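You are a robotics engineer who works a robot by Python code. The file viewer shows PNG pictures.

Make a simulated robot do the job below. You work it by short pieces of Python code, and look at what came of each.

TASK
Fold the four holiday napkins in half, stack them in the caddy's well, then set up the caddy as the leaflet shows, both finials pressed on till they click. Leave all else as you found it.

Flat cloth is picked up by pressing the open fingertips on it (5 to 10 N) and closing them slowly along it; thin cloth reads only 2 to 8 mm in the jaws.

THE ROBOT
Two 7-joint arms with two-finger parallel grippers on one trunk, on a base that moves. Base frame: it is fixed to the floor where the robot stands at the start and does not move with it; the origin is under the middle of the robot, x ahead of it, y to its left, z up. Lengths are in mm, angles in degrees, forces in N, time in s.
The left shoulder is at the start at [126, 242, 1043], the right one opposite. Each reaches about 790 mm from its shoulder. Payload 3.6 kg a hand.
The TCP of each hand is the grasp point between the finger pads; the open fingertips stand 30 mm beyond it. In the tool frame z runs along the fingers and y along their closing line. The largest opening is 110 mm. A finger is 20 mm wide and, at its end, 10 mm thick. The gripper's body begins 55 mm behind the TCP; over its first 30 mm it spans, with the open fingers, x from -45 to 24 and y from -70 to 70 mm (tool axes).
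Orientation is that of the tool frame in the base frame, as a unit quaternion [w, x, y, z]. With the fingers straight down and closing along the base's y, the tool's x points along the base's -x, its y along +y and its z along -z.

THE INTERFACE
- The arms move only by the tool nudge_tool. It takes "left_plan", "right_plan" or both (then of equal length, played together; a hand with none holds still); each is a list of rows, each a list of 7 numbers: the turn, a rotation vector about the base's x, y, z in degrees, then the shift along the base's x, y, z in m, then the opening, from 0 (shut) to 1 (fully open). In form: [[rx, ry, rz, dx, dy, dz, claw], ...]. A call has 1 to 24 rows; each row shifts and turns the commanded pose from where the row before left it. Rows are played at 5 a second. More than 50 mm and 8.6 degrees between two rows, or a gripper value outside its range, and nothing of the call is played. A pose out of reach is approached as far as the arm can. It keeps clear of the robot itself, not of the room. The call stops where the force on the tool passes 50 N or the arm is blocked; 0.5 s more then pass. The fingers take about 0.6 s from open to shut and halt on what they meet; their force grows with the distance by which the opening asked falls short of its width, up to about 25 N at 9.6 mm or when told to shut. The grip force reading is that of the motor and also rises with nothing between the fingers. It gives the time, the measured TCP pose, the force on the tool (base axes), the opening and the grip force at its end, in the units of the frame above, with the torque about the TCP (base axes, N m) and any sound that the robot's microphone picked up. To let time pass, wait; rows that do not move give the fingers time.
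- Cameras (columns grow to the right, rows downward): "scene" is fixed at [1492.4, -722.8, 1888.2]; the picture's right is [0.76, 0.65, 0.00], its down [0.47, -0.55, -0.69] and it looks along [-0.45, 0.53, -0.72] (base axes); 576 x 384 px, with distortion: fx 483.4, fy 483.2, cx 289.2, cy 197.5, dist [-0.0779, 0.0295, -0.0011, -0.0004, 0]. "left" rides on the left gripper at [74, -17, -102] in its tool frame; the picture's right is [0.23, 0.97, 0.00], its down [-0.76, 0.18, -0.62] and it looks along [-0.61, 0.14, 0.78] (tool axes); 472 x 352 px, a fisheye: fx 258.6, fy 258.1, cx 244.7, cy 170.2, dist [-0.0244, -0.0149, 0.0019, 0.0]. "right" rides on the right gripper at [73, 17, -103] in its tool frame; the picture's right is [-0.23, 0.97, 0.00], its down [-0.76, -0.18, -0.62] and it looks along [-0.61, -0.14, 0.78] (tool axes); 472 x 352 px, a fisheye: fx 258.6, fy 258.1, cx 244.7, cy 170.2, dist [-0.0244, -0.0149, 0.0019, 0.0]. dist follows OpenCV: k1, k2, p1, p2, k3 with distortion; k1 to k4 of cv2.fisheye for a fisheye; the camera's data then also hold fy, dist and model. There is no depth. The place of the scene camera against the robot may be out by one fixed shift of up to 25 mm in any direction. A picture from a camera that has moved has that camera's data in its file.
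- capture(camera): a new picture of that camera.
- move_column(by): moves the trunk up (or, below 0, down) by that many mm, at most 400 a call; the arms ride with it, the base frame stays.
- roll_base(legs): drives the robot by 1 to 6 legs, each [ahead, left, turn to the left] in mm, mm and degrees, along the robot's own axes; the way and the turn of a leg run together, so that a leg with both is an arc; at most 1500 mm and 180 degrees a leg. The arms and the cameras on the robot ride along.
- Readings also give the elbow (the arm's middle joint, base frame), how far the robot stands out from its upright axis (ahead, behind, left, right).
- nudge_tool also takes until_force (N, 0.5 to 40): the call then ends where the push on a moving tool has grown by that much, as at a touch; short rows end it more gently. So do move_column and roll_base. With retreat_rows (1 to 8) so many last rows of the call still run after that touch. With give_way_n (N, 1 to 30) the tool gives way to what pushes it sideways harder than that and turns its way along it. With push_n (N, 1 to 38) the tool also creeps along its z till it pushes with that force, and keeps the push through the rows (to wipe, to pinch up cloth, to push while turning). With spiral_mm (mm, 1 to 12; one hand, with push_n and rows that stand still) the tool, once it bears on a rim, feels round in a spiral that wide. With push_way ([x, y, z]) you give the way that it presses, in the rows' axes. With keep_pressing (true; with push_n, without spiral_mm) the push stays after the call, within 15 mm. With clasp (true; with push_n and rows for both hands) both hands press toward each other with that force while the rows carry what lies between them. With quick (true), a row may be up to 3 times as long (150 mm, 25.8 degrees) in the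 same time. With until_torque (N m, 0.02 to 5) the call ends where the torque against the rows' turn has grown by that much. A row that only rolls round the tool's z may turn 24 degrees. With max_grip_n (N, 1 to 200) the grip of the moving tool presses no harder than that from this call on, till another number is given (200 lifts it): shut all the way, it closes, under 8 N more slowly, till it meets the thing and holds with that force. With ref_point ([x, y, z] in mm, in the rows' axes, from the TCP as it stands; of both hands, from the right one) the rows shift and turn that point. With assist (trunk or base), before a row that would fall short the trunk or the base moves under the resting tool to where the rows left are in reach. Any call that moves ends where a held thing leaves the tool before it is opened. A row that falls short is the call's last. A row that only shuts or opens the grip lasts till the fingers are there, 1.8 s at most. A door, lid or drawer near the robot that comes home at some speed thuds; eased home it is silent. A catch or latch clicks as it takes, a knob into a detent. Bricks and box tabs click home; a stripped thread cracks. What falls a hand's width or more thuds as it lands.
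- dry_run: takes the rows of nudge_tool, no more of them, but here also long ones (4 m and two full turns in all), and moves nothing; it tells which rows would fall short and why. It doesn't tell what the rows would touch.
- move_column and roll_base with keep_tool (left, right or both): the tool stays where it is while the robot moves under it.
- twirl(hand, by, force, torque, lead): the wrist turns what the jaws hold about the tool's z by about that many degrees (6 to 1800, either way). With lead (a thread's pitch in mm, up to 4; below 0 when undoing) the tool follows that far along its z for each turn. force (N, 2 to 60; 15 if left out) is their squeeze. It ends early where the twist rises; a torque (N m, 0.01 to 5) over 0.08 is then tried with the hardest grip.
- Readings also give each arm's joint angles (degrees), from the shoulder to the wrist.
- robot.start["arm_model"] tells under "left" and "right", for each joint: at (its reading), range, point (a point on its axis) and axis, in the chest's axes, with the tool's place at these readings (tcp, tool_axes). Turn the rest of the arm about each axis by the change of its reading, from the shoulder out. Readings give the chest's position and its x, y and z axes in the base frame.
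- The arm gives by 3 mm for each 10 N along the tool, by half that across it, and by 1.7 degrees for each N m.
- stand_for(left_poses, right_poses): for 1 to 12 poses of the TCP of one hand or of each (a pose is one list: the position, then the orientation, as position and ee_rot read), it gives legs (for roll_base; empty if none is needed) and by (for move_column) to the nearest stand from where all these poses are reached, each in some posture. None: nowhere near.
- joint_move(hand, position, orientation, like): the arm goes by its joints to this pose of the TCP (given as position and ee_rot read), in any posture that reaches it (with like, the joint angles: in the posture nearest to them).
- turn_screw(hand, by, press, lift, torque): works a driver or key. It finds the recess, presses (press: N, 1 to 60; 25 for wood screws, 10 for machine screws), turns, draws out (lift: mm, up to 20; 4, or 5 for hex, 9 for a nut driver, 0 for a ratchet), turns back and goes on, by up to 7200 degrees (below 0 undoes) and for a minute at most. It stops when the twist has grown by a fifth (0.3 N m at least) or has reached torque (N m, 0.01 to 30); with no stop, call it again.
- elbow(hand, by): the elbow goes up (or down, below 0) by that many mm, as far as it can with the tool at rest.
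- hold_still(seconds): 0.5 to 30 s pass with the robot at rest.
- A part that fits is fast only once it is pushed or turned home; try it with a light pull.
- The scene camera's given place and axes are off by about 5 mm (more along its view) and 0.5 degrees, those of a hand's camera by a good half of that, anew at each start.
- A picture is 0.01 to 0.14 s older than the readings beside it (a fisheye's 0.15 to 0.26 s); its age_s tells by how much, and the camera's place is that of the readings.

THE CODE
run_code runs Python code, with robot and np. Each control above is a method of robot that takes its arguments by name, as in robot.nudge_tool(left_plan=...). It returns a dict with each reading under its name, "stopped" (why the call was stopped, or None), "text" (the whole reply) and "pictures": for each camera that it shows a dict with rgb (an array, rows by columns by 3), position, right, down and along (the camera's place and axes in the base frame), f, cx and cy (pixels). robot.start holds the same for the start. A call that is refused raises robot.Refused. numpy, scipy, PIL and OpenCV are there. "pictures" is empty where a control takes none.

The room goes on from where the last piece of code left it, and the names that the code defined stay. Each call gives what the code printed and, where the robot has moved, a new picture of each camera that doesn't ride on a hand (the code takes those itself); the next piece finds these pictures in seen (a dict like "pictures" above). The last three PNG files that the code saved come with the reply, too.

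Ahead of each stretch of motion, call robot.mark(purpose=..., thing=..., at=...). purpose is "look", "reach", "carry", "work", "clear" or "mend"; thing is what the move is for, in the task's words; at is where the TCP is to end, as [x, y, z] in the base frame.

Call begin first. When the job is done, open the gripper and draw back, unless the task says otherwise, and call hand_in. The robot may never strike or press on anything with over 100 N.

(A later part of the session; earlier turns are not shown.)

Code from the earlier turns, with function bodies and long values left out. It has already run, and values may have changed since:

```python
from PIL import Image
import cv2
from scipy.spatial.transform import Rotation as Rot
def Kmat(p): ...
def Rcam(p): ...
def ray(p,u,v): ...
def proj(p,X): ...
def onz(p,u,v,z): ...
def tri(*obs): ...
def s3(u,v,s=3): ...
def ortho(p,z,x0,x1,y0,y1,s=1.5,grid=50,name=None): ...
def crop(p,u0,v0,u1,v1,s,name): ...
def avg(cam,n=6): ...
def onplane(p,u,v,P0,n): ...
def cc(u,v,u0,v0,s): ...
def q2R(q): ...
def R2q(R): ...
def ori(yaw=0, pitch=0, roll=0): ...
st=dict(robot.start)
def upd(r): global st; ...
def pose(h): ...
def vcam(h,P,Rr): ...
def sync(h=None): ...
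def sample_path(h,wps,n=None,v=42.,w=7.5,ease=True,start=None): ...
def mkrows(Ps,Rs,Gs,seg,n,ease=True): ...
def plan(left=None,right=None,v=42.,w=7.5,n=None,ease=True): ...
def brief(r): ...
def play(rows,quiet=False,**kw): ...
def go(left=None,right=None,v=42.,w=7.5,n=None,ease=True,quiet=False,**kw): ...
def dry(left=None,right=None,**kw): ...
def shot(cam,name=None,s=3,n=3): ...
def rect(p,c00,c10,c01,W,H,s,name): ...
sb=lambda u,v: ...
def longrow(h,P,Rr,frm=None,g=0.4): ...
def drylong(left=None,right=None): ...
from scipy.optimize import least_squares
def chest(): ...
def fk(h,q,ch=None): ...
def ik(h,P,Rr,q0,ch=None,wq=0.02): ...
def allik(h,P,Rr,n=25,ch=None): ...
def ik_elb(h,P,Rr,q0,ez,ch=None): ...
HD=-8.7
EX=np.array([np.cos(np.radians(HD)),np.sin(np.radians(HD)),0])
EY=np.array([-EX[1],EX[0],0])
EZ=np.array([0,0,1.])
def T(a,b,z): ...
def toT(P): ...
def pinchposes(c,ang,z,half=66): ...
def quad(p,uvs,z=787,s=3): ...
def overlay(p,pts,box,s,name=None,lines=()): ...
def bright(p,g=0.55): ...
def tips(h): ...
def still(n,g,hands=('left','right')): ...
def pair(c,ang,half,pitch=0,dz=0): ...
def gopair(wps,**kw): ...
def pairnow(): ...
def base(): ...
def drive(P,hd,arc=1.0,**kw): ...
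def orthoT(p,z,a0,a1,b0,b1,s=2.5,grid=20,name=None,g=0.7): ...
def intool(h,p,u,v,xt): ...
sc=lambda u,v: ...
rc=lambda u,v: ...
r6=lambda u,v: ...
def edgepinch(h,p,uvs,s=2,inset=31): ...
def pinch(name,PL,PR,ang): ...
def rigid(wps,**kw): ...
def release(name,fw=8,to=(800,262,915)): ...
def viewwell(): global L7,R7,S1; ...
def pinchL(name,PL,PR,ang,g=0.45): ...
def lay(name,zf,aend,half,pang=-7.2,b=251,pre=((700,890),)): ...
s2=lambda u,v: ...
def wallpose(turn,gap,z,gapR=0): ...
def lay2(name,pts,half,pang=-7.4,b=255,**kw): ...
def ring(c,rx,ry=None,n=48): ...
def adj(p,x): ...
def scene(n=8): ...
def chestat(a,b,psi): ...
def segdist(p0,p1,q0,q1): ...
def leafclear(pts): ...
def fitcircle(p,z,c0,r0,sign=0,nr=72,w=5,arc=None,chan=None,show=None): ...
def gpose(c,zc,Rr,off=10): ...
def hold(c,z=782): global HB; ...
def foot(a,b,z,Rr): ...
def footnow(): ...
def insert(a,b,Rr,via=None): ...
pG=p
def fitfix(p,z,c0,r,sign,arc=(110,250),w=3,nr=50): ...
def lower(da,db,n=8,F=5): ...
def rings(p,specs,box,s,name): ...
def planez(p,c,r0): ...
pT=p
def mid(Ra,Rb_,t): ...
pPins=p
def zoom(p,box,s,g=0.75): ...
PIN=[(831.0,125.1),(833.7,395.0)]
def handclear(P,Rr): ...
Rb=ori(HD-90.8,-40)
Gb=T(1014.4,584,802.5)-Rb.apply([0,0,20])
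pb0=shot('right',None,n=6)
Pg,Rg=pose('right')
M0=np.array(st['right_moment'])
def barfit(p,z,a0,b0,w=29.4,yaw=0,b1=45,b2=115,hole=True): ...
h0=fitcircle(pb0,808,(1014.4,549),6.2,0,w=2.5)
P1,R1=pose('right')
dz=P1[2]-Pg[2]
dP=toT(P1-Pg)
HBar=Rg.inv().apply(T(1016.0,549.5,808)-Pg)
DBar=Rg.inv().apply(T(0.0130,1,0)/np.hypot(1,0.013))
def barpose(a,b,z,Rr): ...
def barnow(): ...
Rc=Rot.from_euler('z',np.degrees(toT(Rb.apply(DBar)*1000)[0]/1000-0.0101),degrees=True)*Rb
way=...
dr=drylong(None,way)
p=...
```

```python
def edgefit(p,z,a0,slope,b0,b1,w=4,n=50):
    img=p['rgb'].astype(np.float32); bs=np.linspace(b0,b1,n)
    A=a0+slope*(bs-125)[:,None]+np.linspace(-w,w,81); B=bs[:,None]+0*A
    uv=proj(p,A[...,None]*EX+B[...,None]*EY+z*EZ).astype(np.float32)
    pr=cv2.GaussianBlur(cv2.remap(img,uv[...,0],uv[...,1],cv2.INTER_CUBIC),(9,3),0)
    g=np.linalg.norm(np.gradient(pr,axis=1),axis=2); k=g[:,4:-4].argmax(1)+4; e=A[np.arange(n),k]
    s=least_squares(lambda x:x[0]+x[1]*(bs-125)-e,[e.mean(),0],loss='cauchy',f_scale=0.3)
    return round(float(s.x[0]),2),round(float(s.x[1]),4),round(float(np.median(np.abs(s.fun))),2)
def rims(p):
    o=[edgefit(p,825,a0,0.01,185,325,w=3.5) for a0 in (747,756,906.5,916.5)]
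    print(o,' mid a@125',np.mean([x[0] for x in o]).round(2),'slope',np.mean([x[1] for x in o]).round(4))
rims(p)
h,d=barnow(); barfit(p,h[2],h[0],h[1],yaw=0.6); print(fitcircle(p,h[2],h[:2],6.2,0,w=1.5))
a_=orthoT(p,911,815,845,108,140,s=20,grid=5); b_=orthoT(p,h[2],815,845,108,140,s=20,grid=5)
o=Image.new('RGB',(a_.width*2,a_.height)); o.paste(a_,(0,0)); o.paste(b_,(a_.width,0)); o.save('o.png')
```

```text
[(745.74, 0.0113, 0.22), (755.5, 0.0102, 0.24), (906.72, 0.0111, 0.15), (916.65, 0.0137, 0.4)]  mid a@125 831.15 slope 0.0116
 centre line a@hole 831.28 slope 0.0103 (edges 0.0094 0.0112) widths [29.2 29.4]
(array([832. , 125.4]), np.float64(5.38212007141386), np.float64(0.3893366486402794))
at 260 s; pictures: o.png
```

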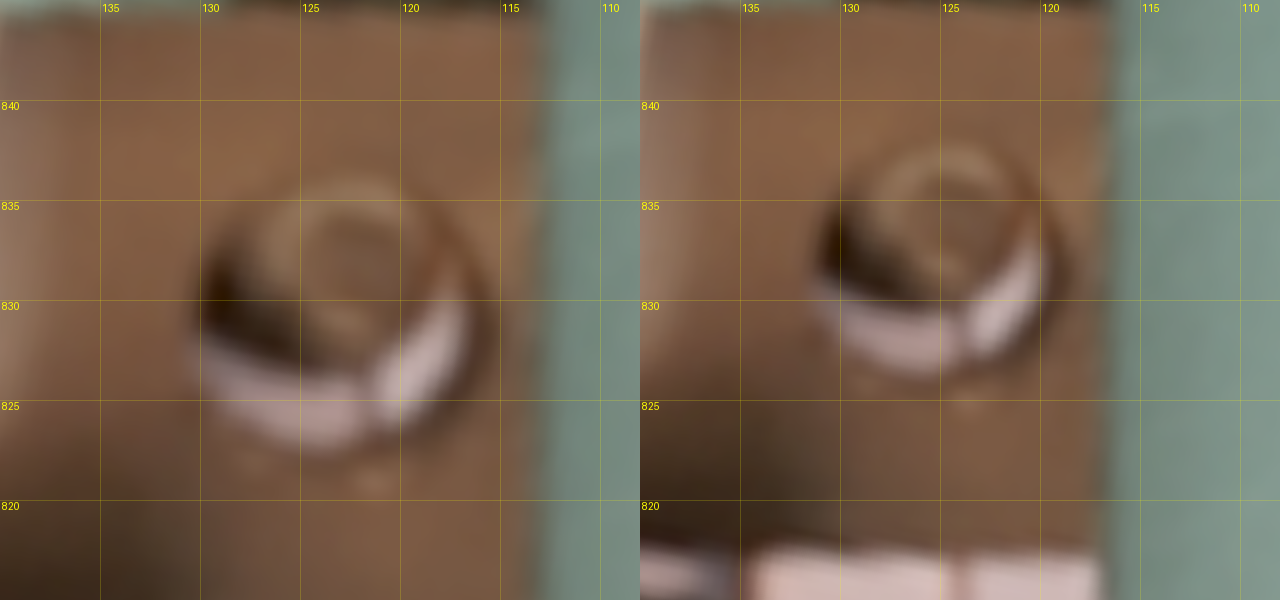

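```python
Mh=np.array(st['right_moment']); Fh=np.array(st['right_ft_force'])
d=T(0.4,-2.5,0)/1000
r=play({'right':[[0,0,-0.06,d[0],d[1],-0.004,0],[0,0,0,0,0,-0.005,0],[0,0,0,0,0,-0.004,0],[0,0,0,0,0,-0.003,0],[0,0,0,0,0,-0.003,0],[0,0,0,0,0,-0.002,0]]},until_force=3)
print(barnow(),'dM',np.array(st['right_moment'])-Mh,'dF',np.array(st['right_ft_force'])-Fh)
p=shot('right','r.png',2,n=6); h,d=barnow(); barfit(p,h[2],h[0],h[1],yaw=0.6); rims(p)
sc=scene(6); zoom(sc,(300,115,380,185),9,g=0.9).save('o.png')
```

```text
t=261.7 stopped=stopped in row 5 (right hand): the force on the tool changed by as much as was asked; the commanded pose now lies on the row's line, as far along as the tool got
 left: P=[532.0, 687.1, 960.9] F=[0.9, -0.9, -0.3] M=[0.11, 0.13, 0.0] open=44.9 gf=0.2
 right: P=[842.7, 16.5, 933.1] F=[-0.6, -0.3, -0.3] M=[0.03, -0.07, -0.05] open=27.1 gf=25.2
  > right joints allow a turn about the tool's z of: [40.0, -350.0]
  > stopped in row 5 (right hand): the force on the tool changed by as much as was asked; the commanded pose now lies on the row's line, as far along as the tool got
(array([832. , 122.4, 922.9]), array([0., 1., 0.])) dM [ 0.1 -0.  -0. ] dF [ 0.1 -0.4  0.3]
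 centre line a@hole 831.87 slope 0.0114 (edges 0.0098 0.0130) widths [29.3 29.5]
[(748.89, 0.0145, 0.16), (759.12, 0.009, 0.14), (904.1, 0.0106, 0.21), (913.44, 0.0095, 0.02)]  mid a@125 831.39 slope 0.0109
at 262 s; pictures: scene, r.png, o.png
```

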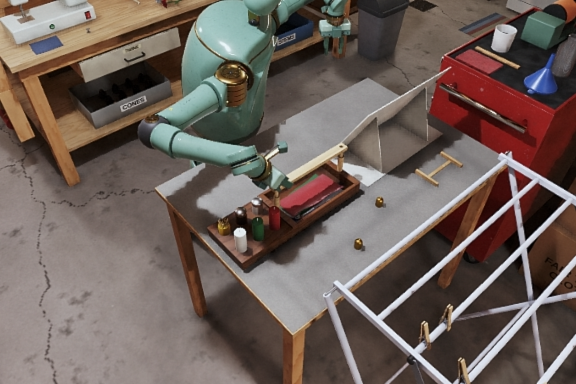

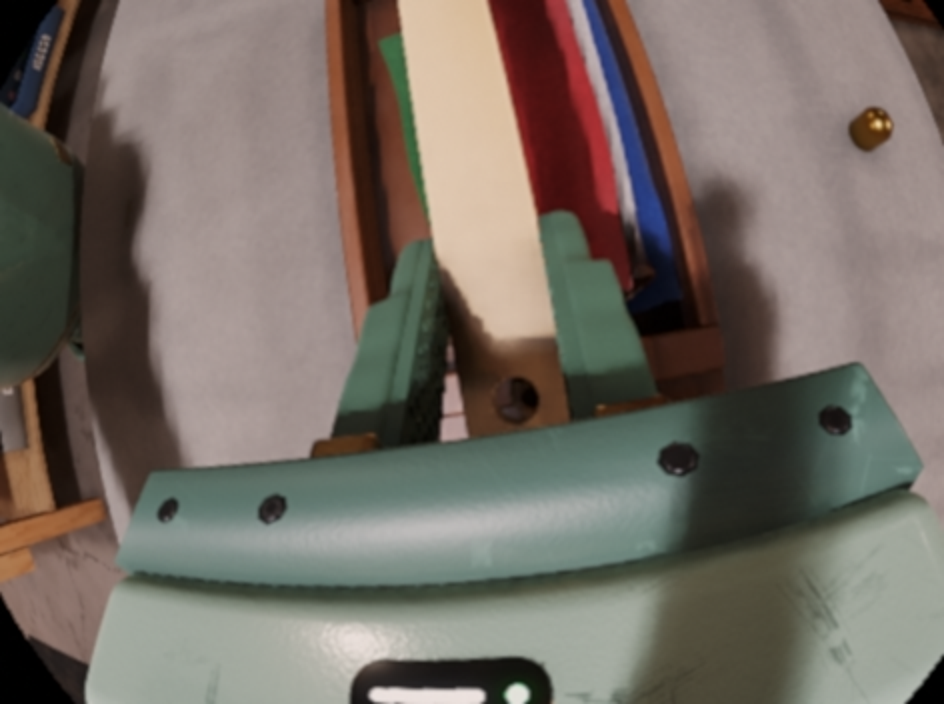

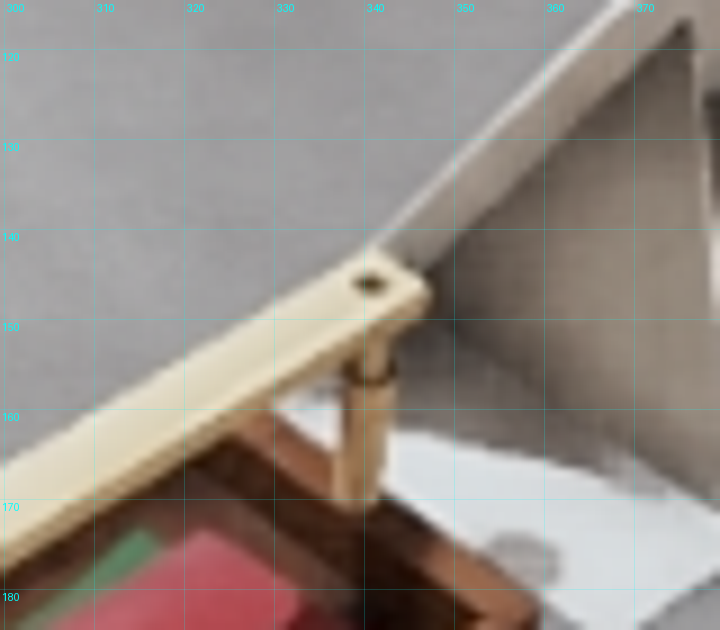

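```python
p=shot('right',None,n=10)
a_=orthoT(p,911,817,847,107,137,s=20,grid=5,g=0.5); b_=orthoT(p,h[2],817,847,107,137,s=20,grid=5,g=0.5)
o=Image.new('RGB',(a_.width*2,a_.height)); o.paste(a_,(0,0)); o.paste(b_,(a_.width,0)); o.save('o.png')
print(toT(p['position']), st['right_moment'],Mh,M0)
orthoT(p,825,800,930,95,175,s=7,grid=10,name='o2.png')
```

```text
[ 847.2  133.1 1059.1] [0.03, -0.07, -0.05] [-0.1 -0.1 -0. ] [ 0.  -0.1 -0. ]
at 262 s; pictures: o.png, o2.png
```

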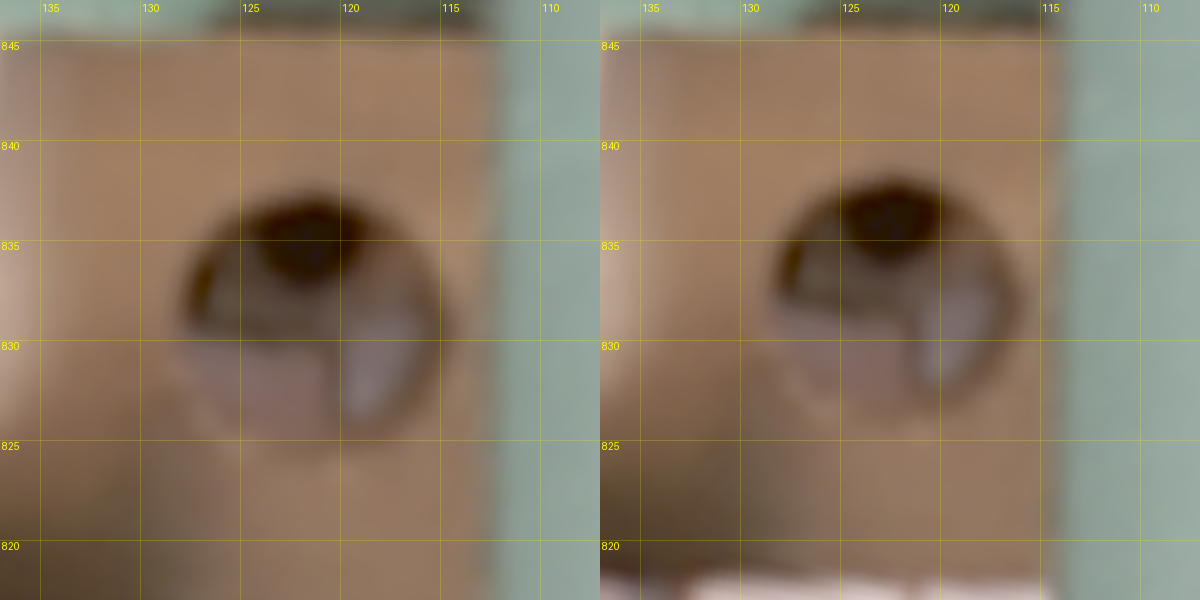

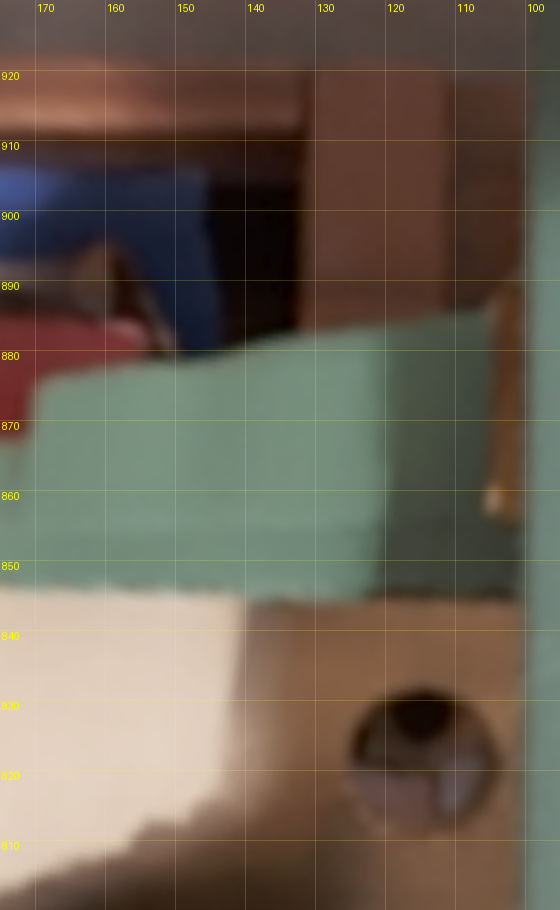

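```python
def rims(p,da=0):
    o=[edgefit(p,825,a0+da,0.01,190,315,w=3.5) for a0 in (746,755.5,906.7,916.5)]
    print(o,' mid a@125',np.mean([x[0] for x in o]).round(2),'slope',np.mean([x[1] for x in o]).round(4))
rims(p,3.7)
barfit(p,h[2],h[0],h[1],yaw=0.6)
print(st['right_joint angles'],toT(st['right_elbow']),st['chest position'])
```

```text
[(748.86, 0.0147, 0.2), (758.97, 0.0121, 0.2), (911.35, 0.0117, 0.16), (921.25, 0.0123, 0.15)]  mid a@125 835.11 slope 0.0127
 centre line a@hole 831.87 slope 0.0114 (edges 0.0100 0.0128) widths [29.3 29.5]
[101.6, 120.9, -80.6, 109.1, 157.2, -89.9, 139.6] [ 557.6  -80.7 1060.1] [386.0, 350.9, 1047.3]
at 262 s; pictures: none, as the robot has not moved
```

```python
sync('right')
d=T(3.5,-0.7,0)/1000
r=play({'right':[[0,0,-0.03,d[0]/2,d[1]/2,0.0002,0],[0,0,-0.03,d[0]/2,d[1]/2,0,0]]},until_force=3)
h,d=barnow(); print(h,st['right_moment'])
p=shot('right',None,n=10)
rims(p,3.7); barfit(p,h[2],h[0],h[1],yaw=0.6)
a_=orthoT(p,911,820,850,107,137,s=20,grid=5,g=0.5); b_=orthoT(p,h[2],820,850,107,137,s=20,grid=5,g=0.5)
o=Image.new('RGB',(a_.width*2,a_.height)); o.paste(a_,(0,0)); o.paste(b_,(a_.width,0)); o.save('o.png')
```

```text
t=262.6 stopped=None
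 left: P=[532.0, 687.1, 960.9] F=[0.7, -0.9, -0.3] M=[0.11, 0.09, 0.01] open=44.9 gf=0.1
 right: P=[846.3, 14.9, 932.6] F=[-0.7, 0.2, -0.7] M=[-0.11, -0.07, -0.05] open=27.1 gf=25.0
  > right joints allow a turn about the tool's z of: [40.0, -350.0]
[835.5 121.3 922.5] [-0.11, -0.07, -0.05]
[(749.05, 0.0208, 0.2), (758.54, 0.0226, 0.24), (911.26, 0.0189, 0.17), (921.44, 0.0183, 0.19)]  mid a@125 835.07 slope 0.0201
 centre line a@hole 835.20 slope 0.0207 (edges 0.0204 0.0210) widths [29.3 29.3]
at 263 s; pictures: scene, o.png
```

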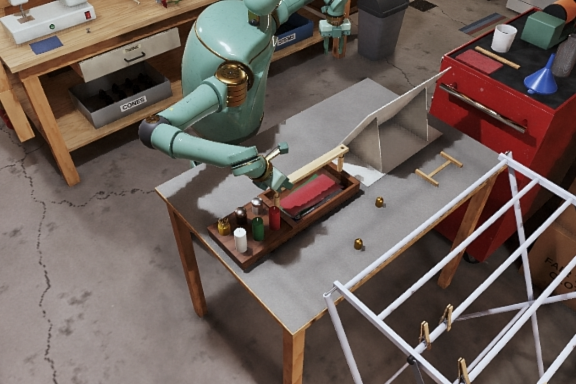

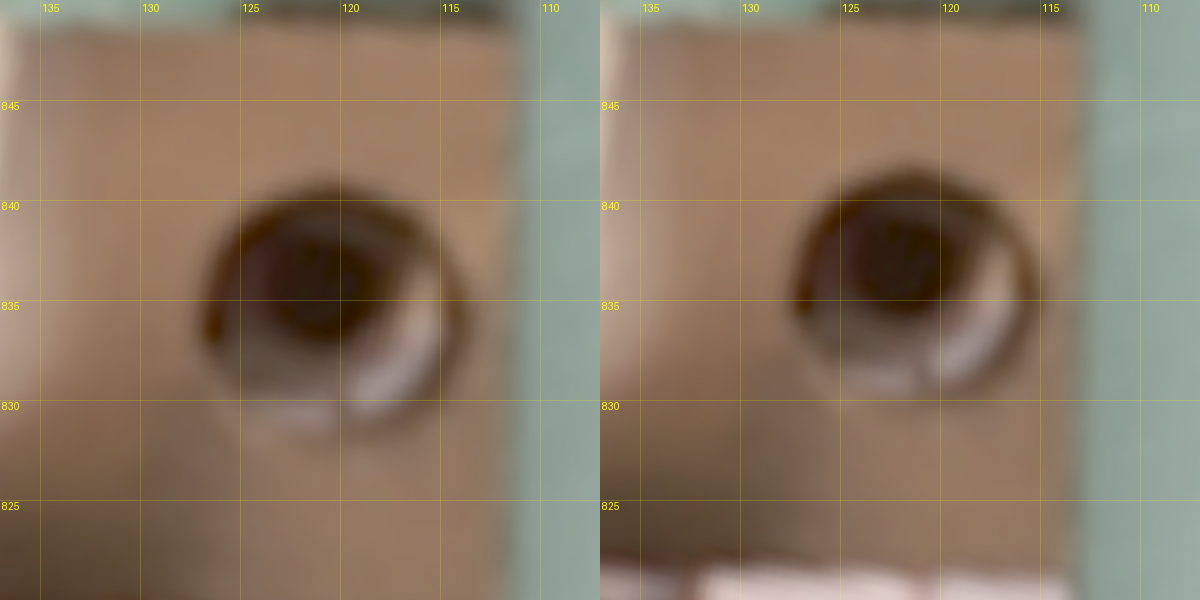

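```python
d=T(0.3,-0.2,0)/1000
r=play({'right':[[0,0,0,d[0],d[1],-0.002,0]]+[[0,0,0,0,0,-0.003,0]]*11},until_force=5)
h,d=barnow(); print(h,st['right_moment'])
p=shot('right','r.png',2,n=6)
rims(p,3.7); barfit(p,h[2],h[0],h[1],yaw=0.9)
sc=scene(6); zoom(sc,(260,125,360,205),8,g=0.9).save('o.png')
```

```text
t=265.4 stopped=stopped in row 11 (right hand): the force on the tool changed by as much as was asked; the commanded pose now lies on the row's line, as far along as the tool got
 left: P=[532.0, 687.1, 960.9] F=[0.7, -0.6, -0.7] M=[0.06, 0.11, 0.01] open=44.9 gf=0.1
 right: P=[847.3, 15.2, 907.6] F=[-1.0, -0.1, 1.5] M=[-0.04, -0.06, -0.01] open=27.1 gf=24.8
  > right joints allow a turn about the tool's z of: [50.0, -350.0]
  > stopped in row 11 (right hand): the force on the tool changed by as much as was asked; the commanded pose now lies on the row's line, as far along as the tool got
[836.6 121.8 897.3] [-0.04, -0.06, -0.01]
[(749.25, 0.0124, 0.15), (758.76, 0.0131, 0.21), (911.81, 0.0107, 0.23), (921.41, 0.0118, 0.2)]  mid a@125 835.31 slope 0.012
 centre line a@hole 836.44 slope 0.0132 (edges 0.0118 0.0146) widths [29.4 29.6]
at 265 s; pictures: scene, r.png, o.png
```

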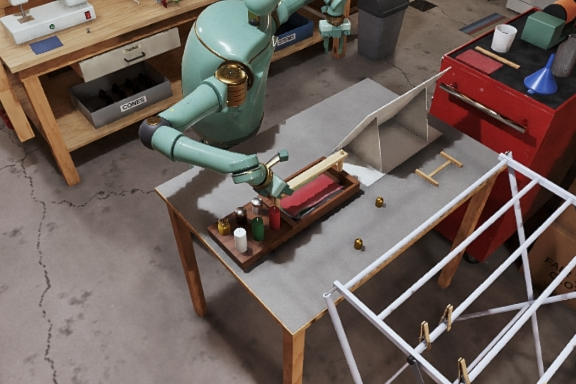

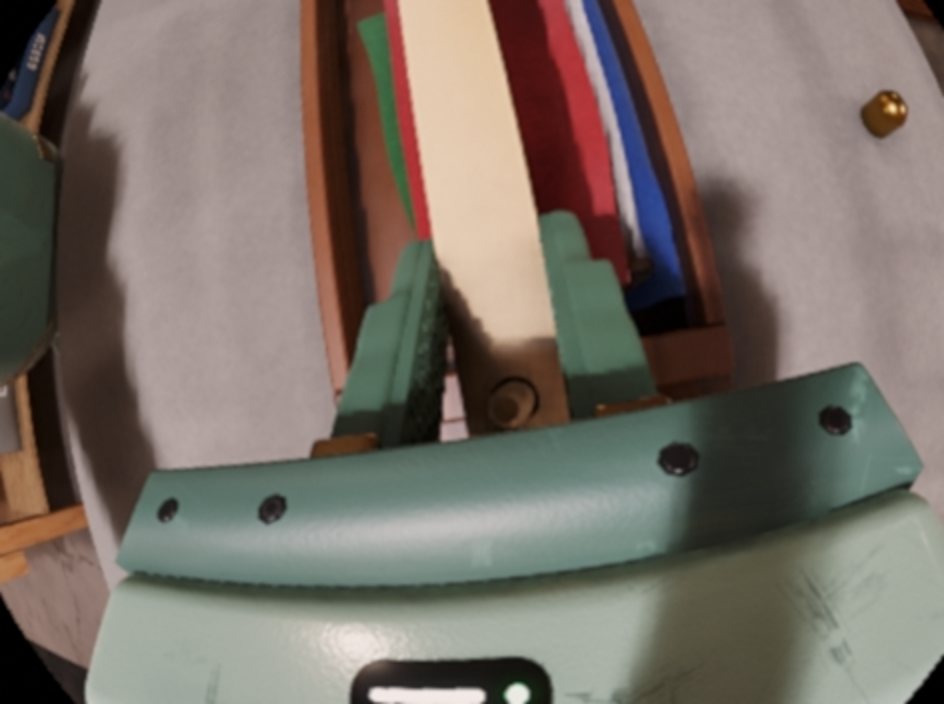

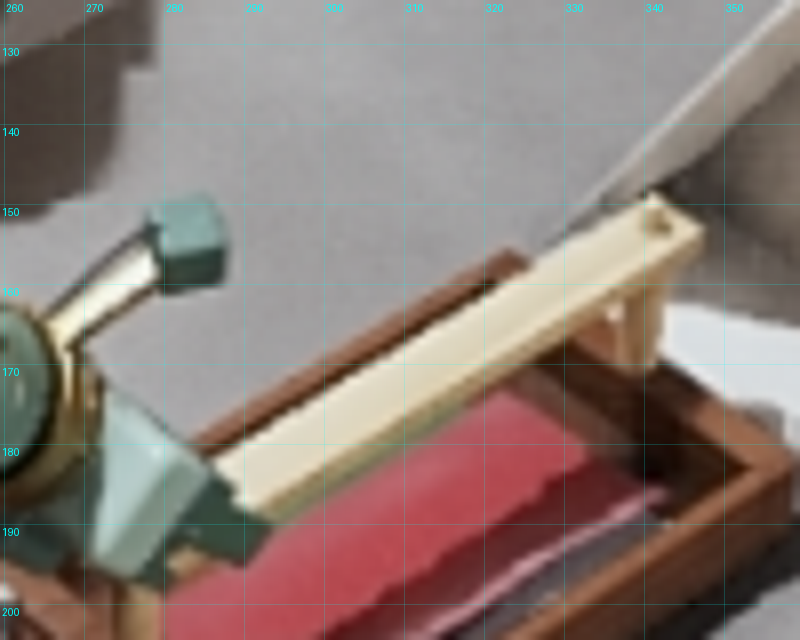

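```python
pSeat=p
ims=[zoom(pG,(165,60,215,112),9),zoom(pT,(325,60,375,112),9),zoom(pPins,(360,52,400,92),11)]
W=sum(i.width for i in ims); H=max(i.height for i in ims); o=Image.new('RGB',(W,H)); x=0
for i in ims: o.paste(i,(x,0)); x+=i.width
o.save('o.png')
print('fin2',fitcircle(pG,782,(1066,230),11.5,0,arc=(100,230),w=3),fitcircle(pT,782,(1066,230),11.5,0,arc=(150,290),w=4))
print('fin1',fitfix(pPins,782,(999,404),11.5,0,(140,280),w=6))
sync('right'); P0,R0=pose('right')
qn=np.array(st['right_joint angles'])
for nm,Rr in (('above40',ori(HD-90,-40)),('above45',ori(HD-90,-45)),('above30',ori(HD-90,-30)),('y45p30',ori(HD+45,30)),('y60p30',ori(HD+60,30)),('y90p25',ori(HD+90,25))):
    for lab,c,z in (('fin2',(1066,230),799),('pinR',PIN[0],915),('fin1',(999,405),799),('pinL',PIN[1],915),('pinL+',PIN[1],945)):
        P=gpose(c,z,Rr,20)
        qs=np.array([100,70,-70,90,130,-90,150 if 'above' in nm else 30])
        q,e=ik_elb('right',P,Rr,qs,1030); _,_,pts=fk('right',q)
        print(nm,lab,e,np.round(q),leafclear(pts),handclear(P,Rr))
```

```text
fin2 (array([1066.1,  230.4]), np.float64(12.13288806597743), np.float64(0.2506754037246661)) (array([1065.7,  230.8]), np.float64(11.93923432393769), np.float64(0.17568637493992645))
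fin1 (array([996.6, 408.8]), 0.35)
above40 fin2 0.0 [ 93.  64. -85.  29. 164. -98. 116.] [322, 327] (294, 791)
above40 pinR 0.0 [ 113.  121.  -86.  104.  158. -102.  143.] [389, 450] (304, 907)
above40 fin1 0.0 [ 105.   67. -103.   73.  146.  -60.  133.] [336, 221] (129, 791)
above40 pinL 3.3 [ 169.   87. -147.  120.  129.  -66.  172.] [387, 184] (47, 907)
above40 pinL+ 8.6 [ 170.   86. -143.  118.  135.  -70.  172.] [387, 190] (38, 937)
above45 fin2 0.0 [  88.   61.  -73.   22.  164. -104.  115.] [311, 316] (305, 792)
above45 pinR 0.0 [113. 122. -88. 102. 162. -99. 138.] [389, 462] (304, 908)
above45 fin1 0.0 [ 106.   68. -106.   73.  154.  -57.  124.] [339, 235] (129, 792)
above45 pinL 0.0 [ 122.   91. -100.  122.  128.  -62.  169.] [387, 195] (47, 908)
above45 pinL+ 0.0 [ 69.  91. -42. 121. 132. -66. 172.] [388, 201] (37, 938)
above30 fin2 0.0 [ 105.   65. -103.   38.  159.  -91.  120.] [328, 323] (273, 790)
above30 pinR 0.0 [ 115.  119.  -83.  108.  152. -108.  154.] [389, 422] (293, 906)
above30 fin1 0.0 [104.  64. -97.  73. 134. -70. 148.] [324, 192] (126, 790)
above30 pinL 14.4 [ 167.   77. -147.  116.  135.  -69.  172.] [386, 159] (43, 906)
above30 pinL+ 18.1 [ 170.   74. -147.  114.  140.  -72.  172.] [386, 166] (39, 936)
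y45p30 fin2 0.0 [ 94.  81. -86.  76. 115. -61.  -0.] [375, 309] (236, 790)
y45p30 pinR 0.0 [113. 129. -81. 127. 126. -87.  16.] [389, 407] (266, 906)
y45p30 fin1 0.0 [104.  69. -96.  94.  93. -61.  40.] [342, 128] (79, 790)
y45p30 pinL 0.0 [ 90.  79. -58. 134. 106. -98.  77.] [371, 173] (52, 906)
y45p30 pinL+ 0.0 [  90.   77.  -52.  132.  113. -106.   79.] [367, 185] (42, 936)
y60p30 fin2 0.0 [ 98.  79. -91.  67. 130. -66. -24.] [370, 330] (247, 790)
y60p30 pinR 0.0 [113. 127. -81. 120. 135. -91.  -2.] [389, 417] (282, 906)
y60p30 fin1 0.0 [104.  69. -96.  89. 106. -59.  14.] [343, 152] (83, 790)
y60p30 pinL 0.0 [ 84.  82. -53. 130. 110. -90.  53.] [377, 172] (51, 906)
y60p30 pinL+ 0.0 [ 85.  79. -47. 129. 117. -98.  56.] [373, 184] (41, 936)
y90p25 fin2 0.0 [ 105.   65. -100.   40.  151.  -92.  -55.] [328, 316] (268, 790)
y90p25 pinR 0.0 [ 115.  117.  -82.  110.  150. -112.  -21.] [389, 407] (304, 906)
y90p25 fin1 0.0 [104.  62. -96.  72. 131. -75. -26.] [316, 178] (103, 790)
y90p25 pinL 0.0 [ 90.  78. -58. 118. 129. -96.  17.] [370, 151] (49, 906)
y90p25 pinL+ 0.0 [  90.   76.  -52.  117.  134. -104.   22.] [366, 165] (40, 936)
at 265 s; pictures: o.png
```

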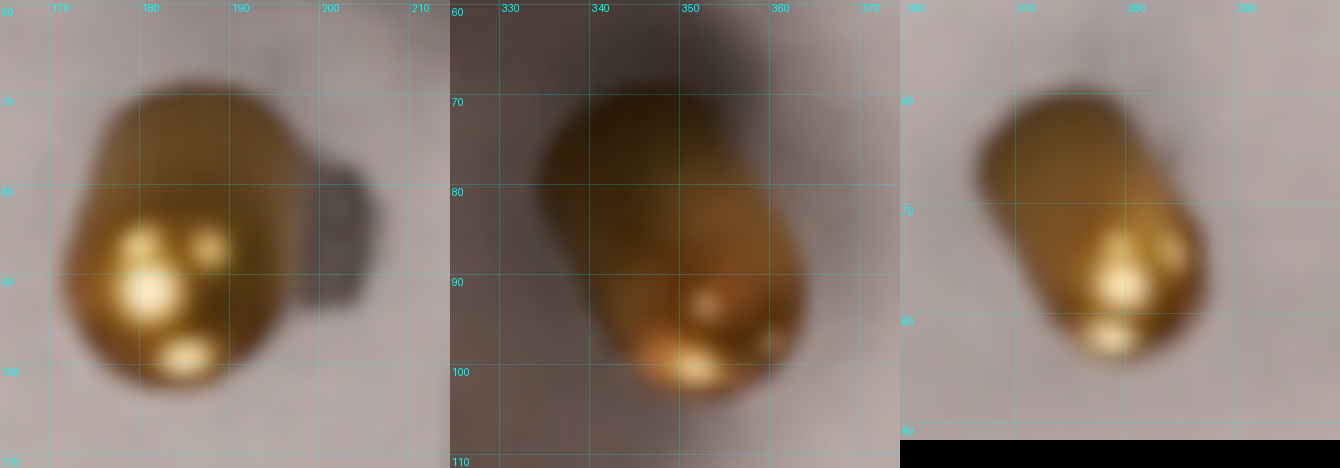

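```python
rings(pT,[(1065.7,230.8,782,12),(1065.7,230.8,802,12),(1065.7,230.8,806,11.3),(1065.7,230.8,810,8.9),(1065.7,230.8,813,4.8)],(325,60,375,112),12,'o.png')
R20=ori(HD,20)
G=gpose((1066,230.6),800,R20,20); pre=G+T(-12,0,45)
way=[(P0+T(0,-14,42),R0),(T(890,140,965),mid(R0,R20,0.25)),(T(980,190,935),mid(R0,R20,0.7)),(pre+T(-8,-5,18),R20),(pre,R20),(G,R20)]
print(toT(P0),drylong(None,way))
```

```text
[835.3 143.2 907.6] every row is in reach
at 265 s; pictures: scene, o.png
```

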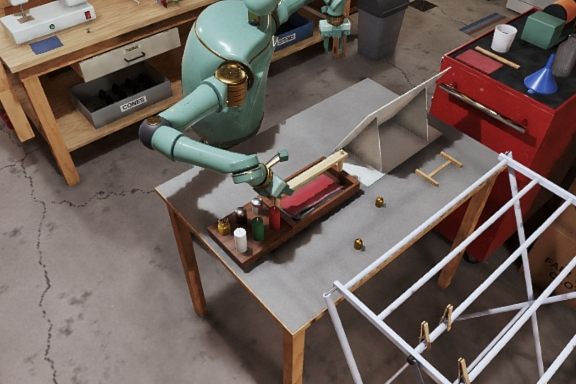

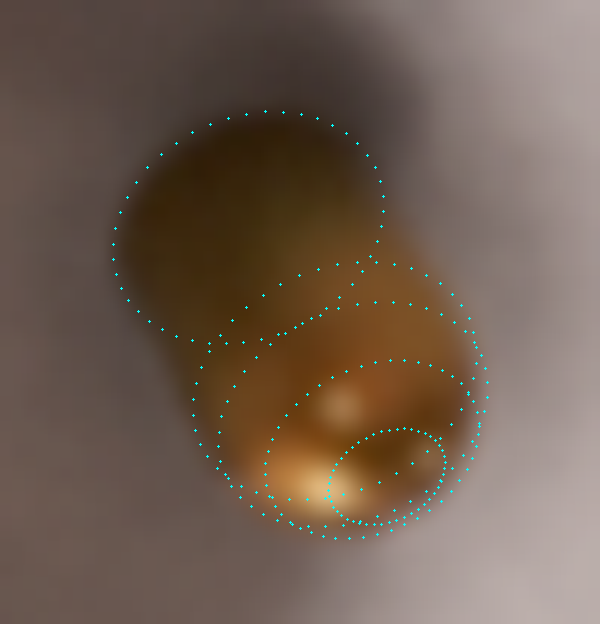

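```python
robot.mark(purpose='clear',thing='bar',at=[float(x) for x in way[0][0]])
r=play(still(2,[0.38,0.38],('right',)),quiet=True)
robot.mark(purpose='reach',thing='finial',at=[float(x) for x in pre])
r=go(right=[(P0+T(0,-8,44),R0,0.38)]+[(P,Rr,0.40) for P,Rr in way[1:5]],v=30,w=7)
print(st['right_joint angles'])
p=shot('right','r.png',2,n=5)
cF,rr,e=fitcircle(p,782,(1066,230.6),12,0,arc=(100,260),w=4); print(cF,rr,e, fitfix(p,782,cF,12,0,(100,260),w=2))
cF=fitfix(p,782,cF,12,0,(100,260),w=2)[0]
rings(p,[(*cF,782,12),(*cF,802,12),(*cF,808,10.4)],(205,55,285,135),8,'o.png')
```

```text
t=270.5 stopped=None
 left: P=[532.1, 687.2, 960.9] F=[0.8, -0.9, -0.2] M=[0.1, 0.1, 0.0] open=44.9 gf=0.0
 right: P=[1068.7, 69.8, 863.3] F=[-0.6, 0.0, 0.0] M=[-0.01, -0.07, 0.01] open=42.1 gf=0.1
  > right joints allow a turn about the tool's z of: [100.0, -240.0]
[89.6, 75.8, -67.4, 82.9, 100.0, -95.9, 73.1]
[1065.7  231.6] 11.877174201988616 0.19160327563069607 (array([1065.8,  231.7]), 0.16)
at 270 s; pictures: scene, r.png, o.png
```

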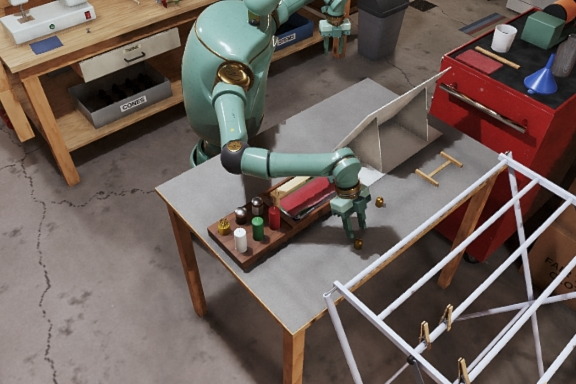

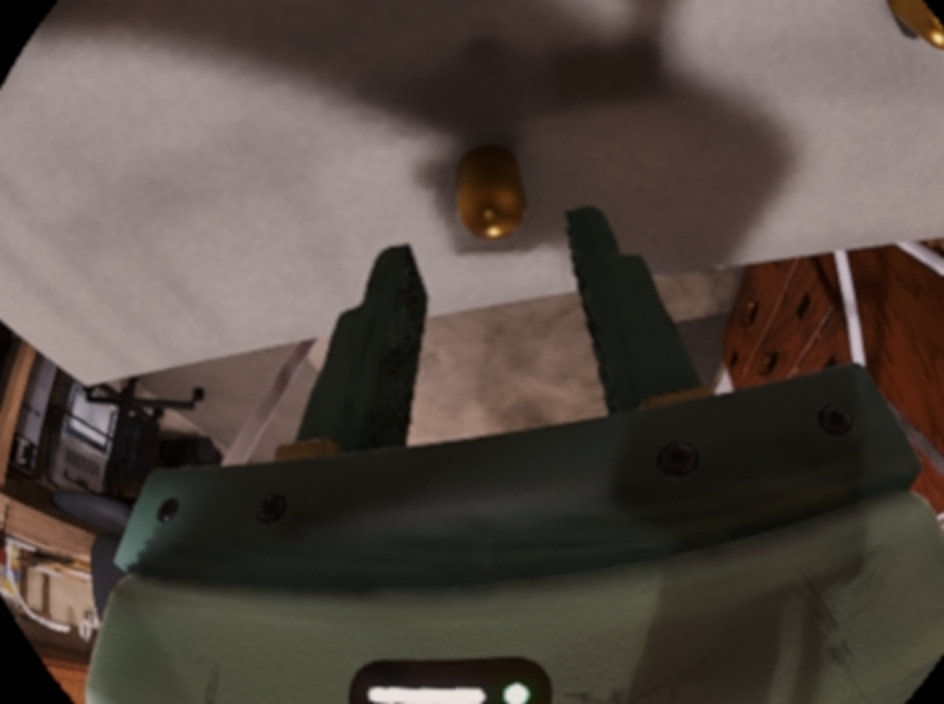

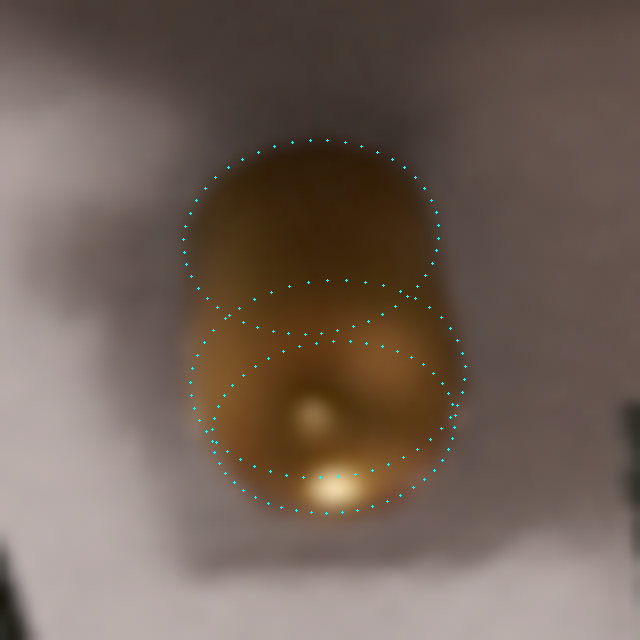

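```python
c=(1065.8,230.6)
G=gpose(c,799,R20,20)
robot.mark(purpose='reach',thing='finial',at=[float(x) for x in G])
sync('right')
r=go(right=[(G+T(-2,0,14),R20,0.36)],v=14,quiet=True)
r=go(right=[(G,R20,0.34)],v=5,until_force=6,quiet=True); print(r['stopped'])
r=play(still(4,[0.26,0.18,0,0],('right',)))
p=shot('right',None,n=6); cH=fitfix(p,782,(1065.8,231.7),12,0,(110,250),w=2.5); print(cH,toT(pose('right')[0]))
hold(cH[0])
rings(p,[(*cH[0],782,12),(*cH[0],802,12),(*cH[0],808,10.4)],(200,75,290,165),7,'o2.png')
a,b=831.5,124.5
robot.mark(purpose='carry',thing='finial',at=[float(x) for x in foot(a,b,898,R20)])
sync('right')
r=go(right=[(foot(1062,229,818,R20),R20,0),(foot(985,192,908,R20),R20,0),(foot(895,148,940,R20),R20,0),(foot(840,127,936,R20),R20,0),(foot(a,b,919,R20),R20,0)],v=28)
f=footnow(); print(f)
p=shot('right','r.png',2,n=6)
rings(p,[(*f,12),(a,b,897.3,6),(a,b,911,3)],(190,45,300,165),7,'o.png')
```

```text
None
t=274.5 stopped=None
 left: P=[532.3, 687.2, 960.8] F=[0.8, -0.5, -0.1] M=[0.06, 0.11, 0.0] open=44.9 gf=0.2
 right: P=[1082.4, 67.5, 818.3] F=[-0.6, -0.2, -0.2] M=[0.0, -0.09, 0.02] open=22.9 gf=24.7
  > right joints allow a turn about the tool's z of: [100.0, -240.0]
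(array([1066.9,  232.4]), 0.13) [1059.7  230.4  818.3]
foot in tool [ 5.8  1.6 36.6]
t=277.7 stopped=None
 left: P=[532.1, 687.1, 960.8] F=[0.6, -0.6, -0.2] M=[0.05, 0.08, 0.0] open=44.9 gf=0.1
 right: P=[833.2, -2.7, 955.1] F=[-0.5, 0.0, -0.6] M=[-0.01, -0.07, 0.02] open=22.9 gf=24.1
  > right joints allow a turn about the tool's z of: [120.0, -290.0]
[831.2 124.8 918.8]
at 278 s; pictures: scene, o2.png, r.png, o.png
```

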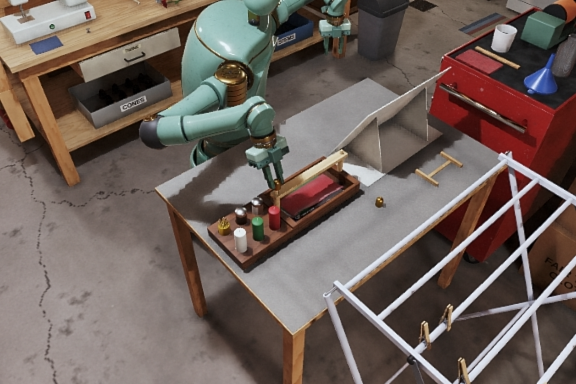

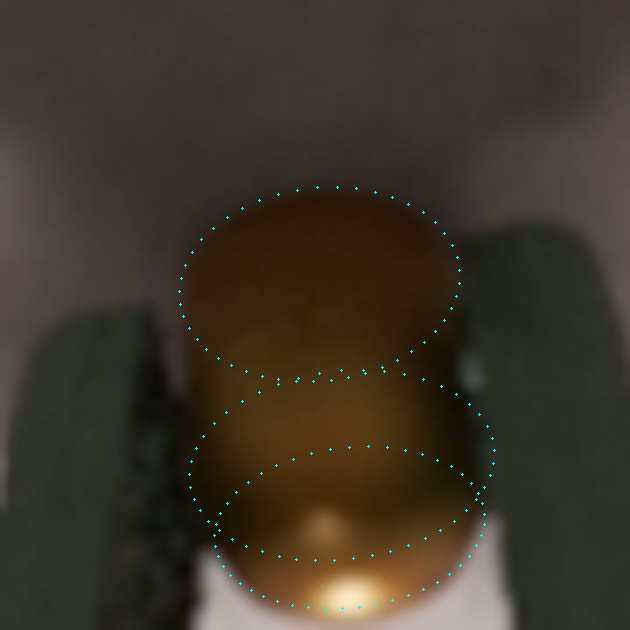

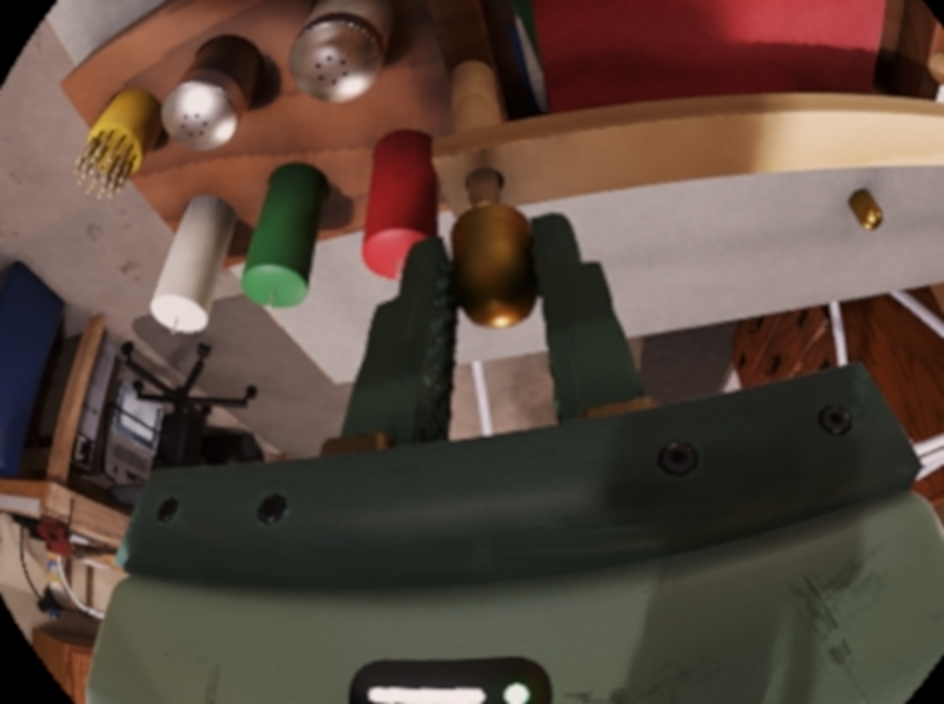

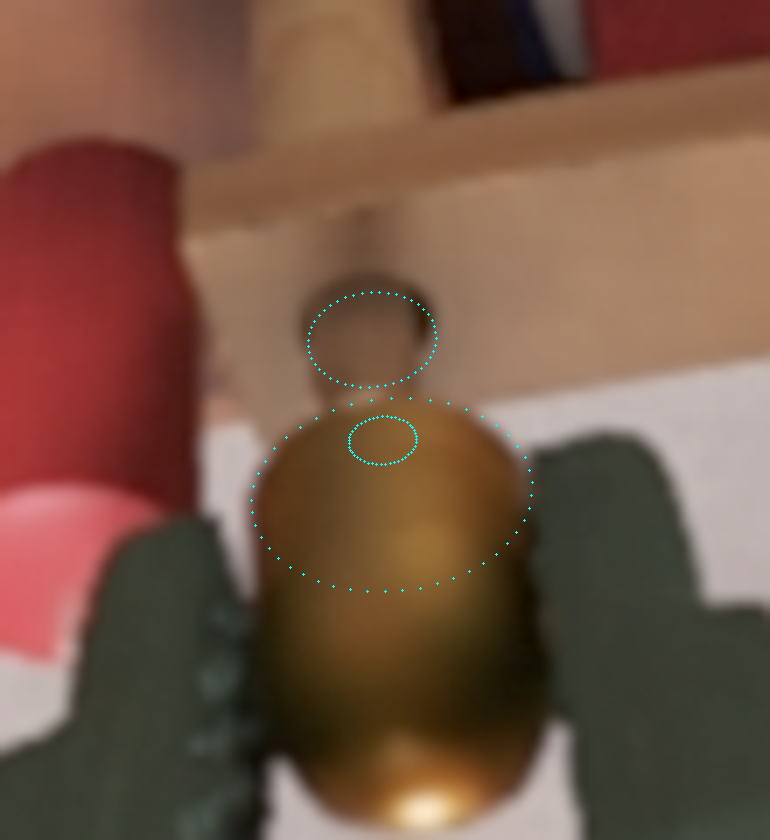

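```python
for z in (899,897.3,895.5,894):
    e1=edgefit(p,z,815+(897.3-z)*0.75,0.011,140,215,w=2.5); e2=edgefit(p,z,845+(897.3-z),0.011,165,240,w=3)
    print(z,e1,e2,'width@180',round(e2[0]-e1[0]+55*(e2[1]-e1[1]),2),'mid@125',round((e1[0]+e2[0])/2+55*((e1[1]+e2[1])/2-0.011),2), fitfix(p,z,(830+(897.3-z)*0.85,124),6.1,1,(100,260),w=2))
orthoT(p,897.3,770,890,60,220,s=7,grid=10,name='o.png')
zoom(p,(60,0,260,180),5).save('o2.png')
```

```text
899 (814.12, 0.0118, 0.14) (840.85, 0.0217, 0.18) width@180 27.27 mid@125 827.8 (array([827.6, 124.6]), 0.12)
897.3 (815.36, 0.0128, 0.15) (842.53, 0.0211, 0.17) width@180 27.63 mid@125 829.27 (array([829. , 124.4]), 0.11)
895.5 (816.77, 0.0114, 0.12) (844.27, 0.0207, 0.16) width@180 28.01 mid@125 830.8 (array([830.4, 124.2]), 0.11)
894 (817.7, 0.0149, 0.13) (845.73, 0.0199, 0.18) width@180 28.3 mid@125 832.07 (array([831.6, 124. ]), 0.18)
at 278 s; pictures: o.png, o2.png
```

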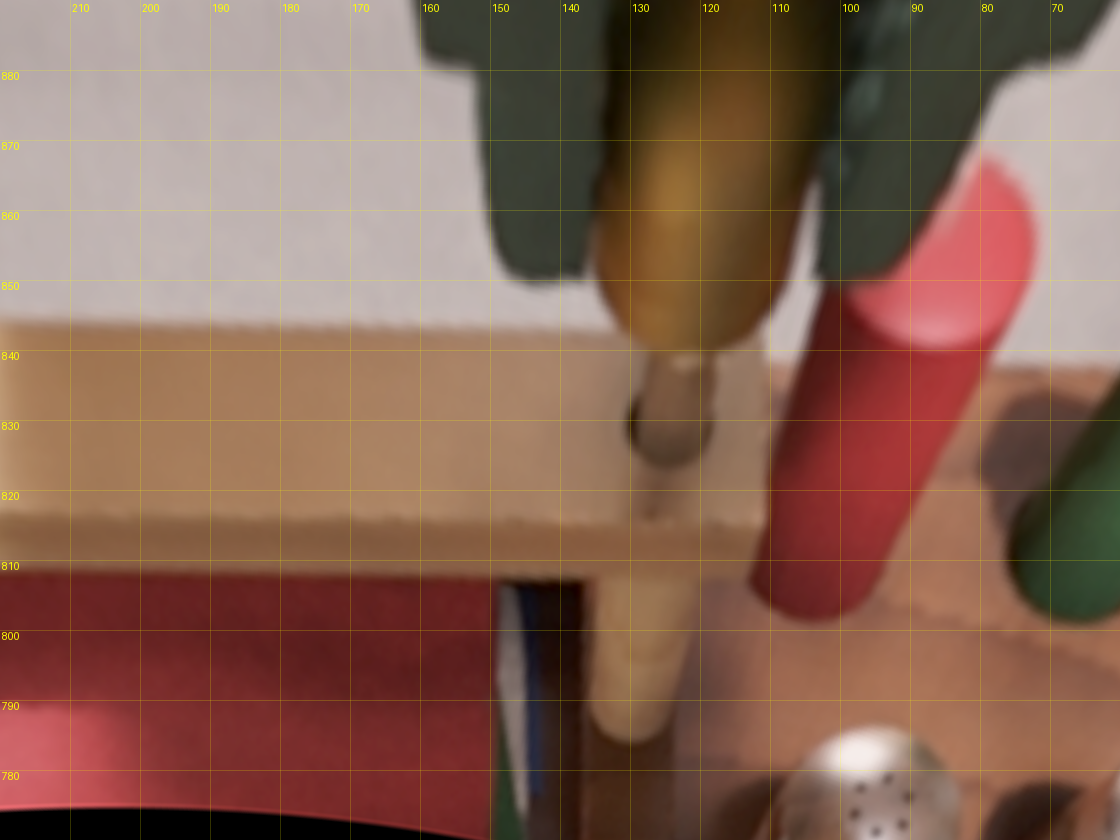

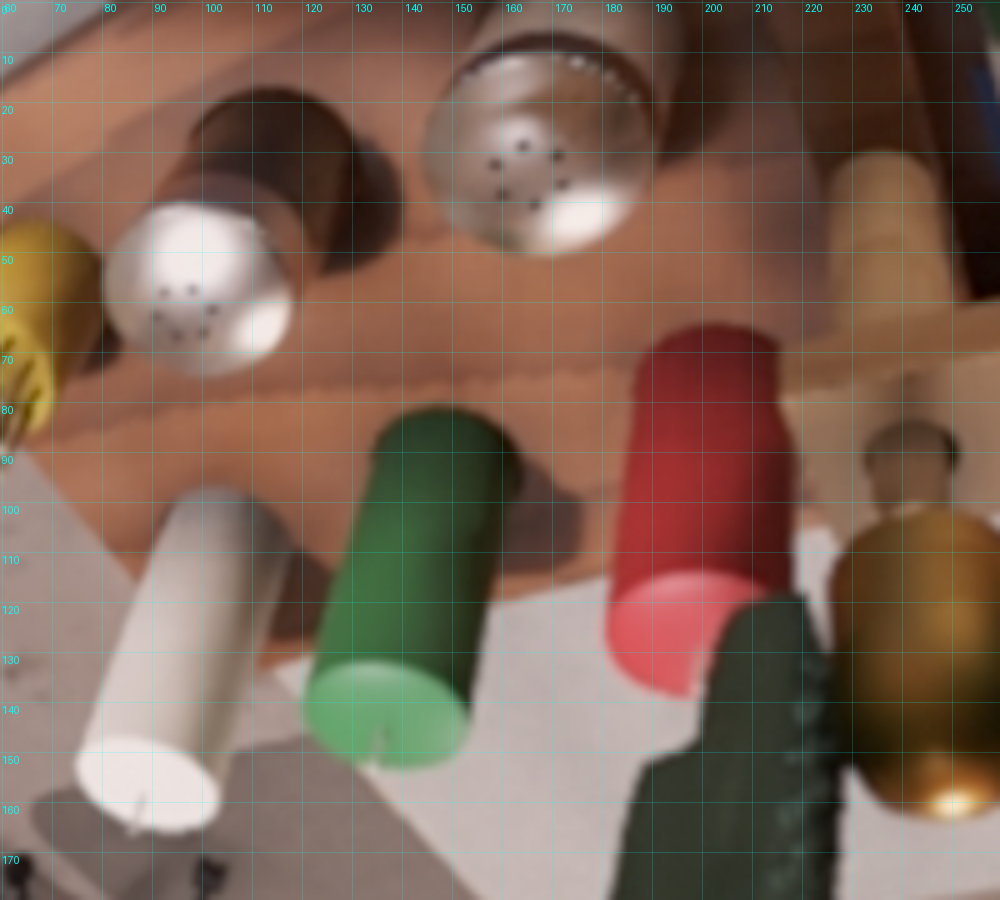

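```python
robot.mark(purpose='work',thing='finial',at=[float(x) for x in foot(830.5,123.6,896,R20)])
d=T(-0.7,-1.2,0)/1000
r=play({'right':[[0,0,0,d[0],d[1],-0.003,0]]+[[0,0,0,0,0,-0.003,0]]*8},until_force=4)
f=footnow(); print(f); print([l for l in r['text'].split('\n') if 'sound' in l.lower() or 'click' in l.lower()])
p=shot('right','r.png',2,n=6)
rings(p,[(*f,12)],(190,45,300,165),7,'o.png')
```

```text
t=279.9 stopped=stopped in row 8 (right hand): the force on the tool changed by as much as was asked; the commanded pose now lies on the row's line, as far along as the tool got
 left: P=[532.2, 687.3, 960.8] F=[0.8, -1.1, 0.0] M=[0.13, 0.11, 0.0] open=44.9 gf=0.0
 right: P=[832.6, -4.3, 936.1] F=[0.6, 1.3, -0.6] M=[0.06, -0.1, 0.04] open=22.9 gf=24.2
  > right joints allow a turn about the tool's z of: [100.0, -290.0]
  > stopped in row 8 (right hand): the force on the tool changed by as much as was asked; the commanded pose now lies on the row's line, as far along as the tool got
[830.8 123.2 899.8]
[]
at 280 s; pictures: scene, r.png, o.png
```

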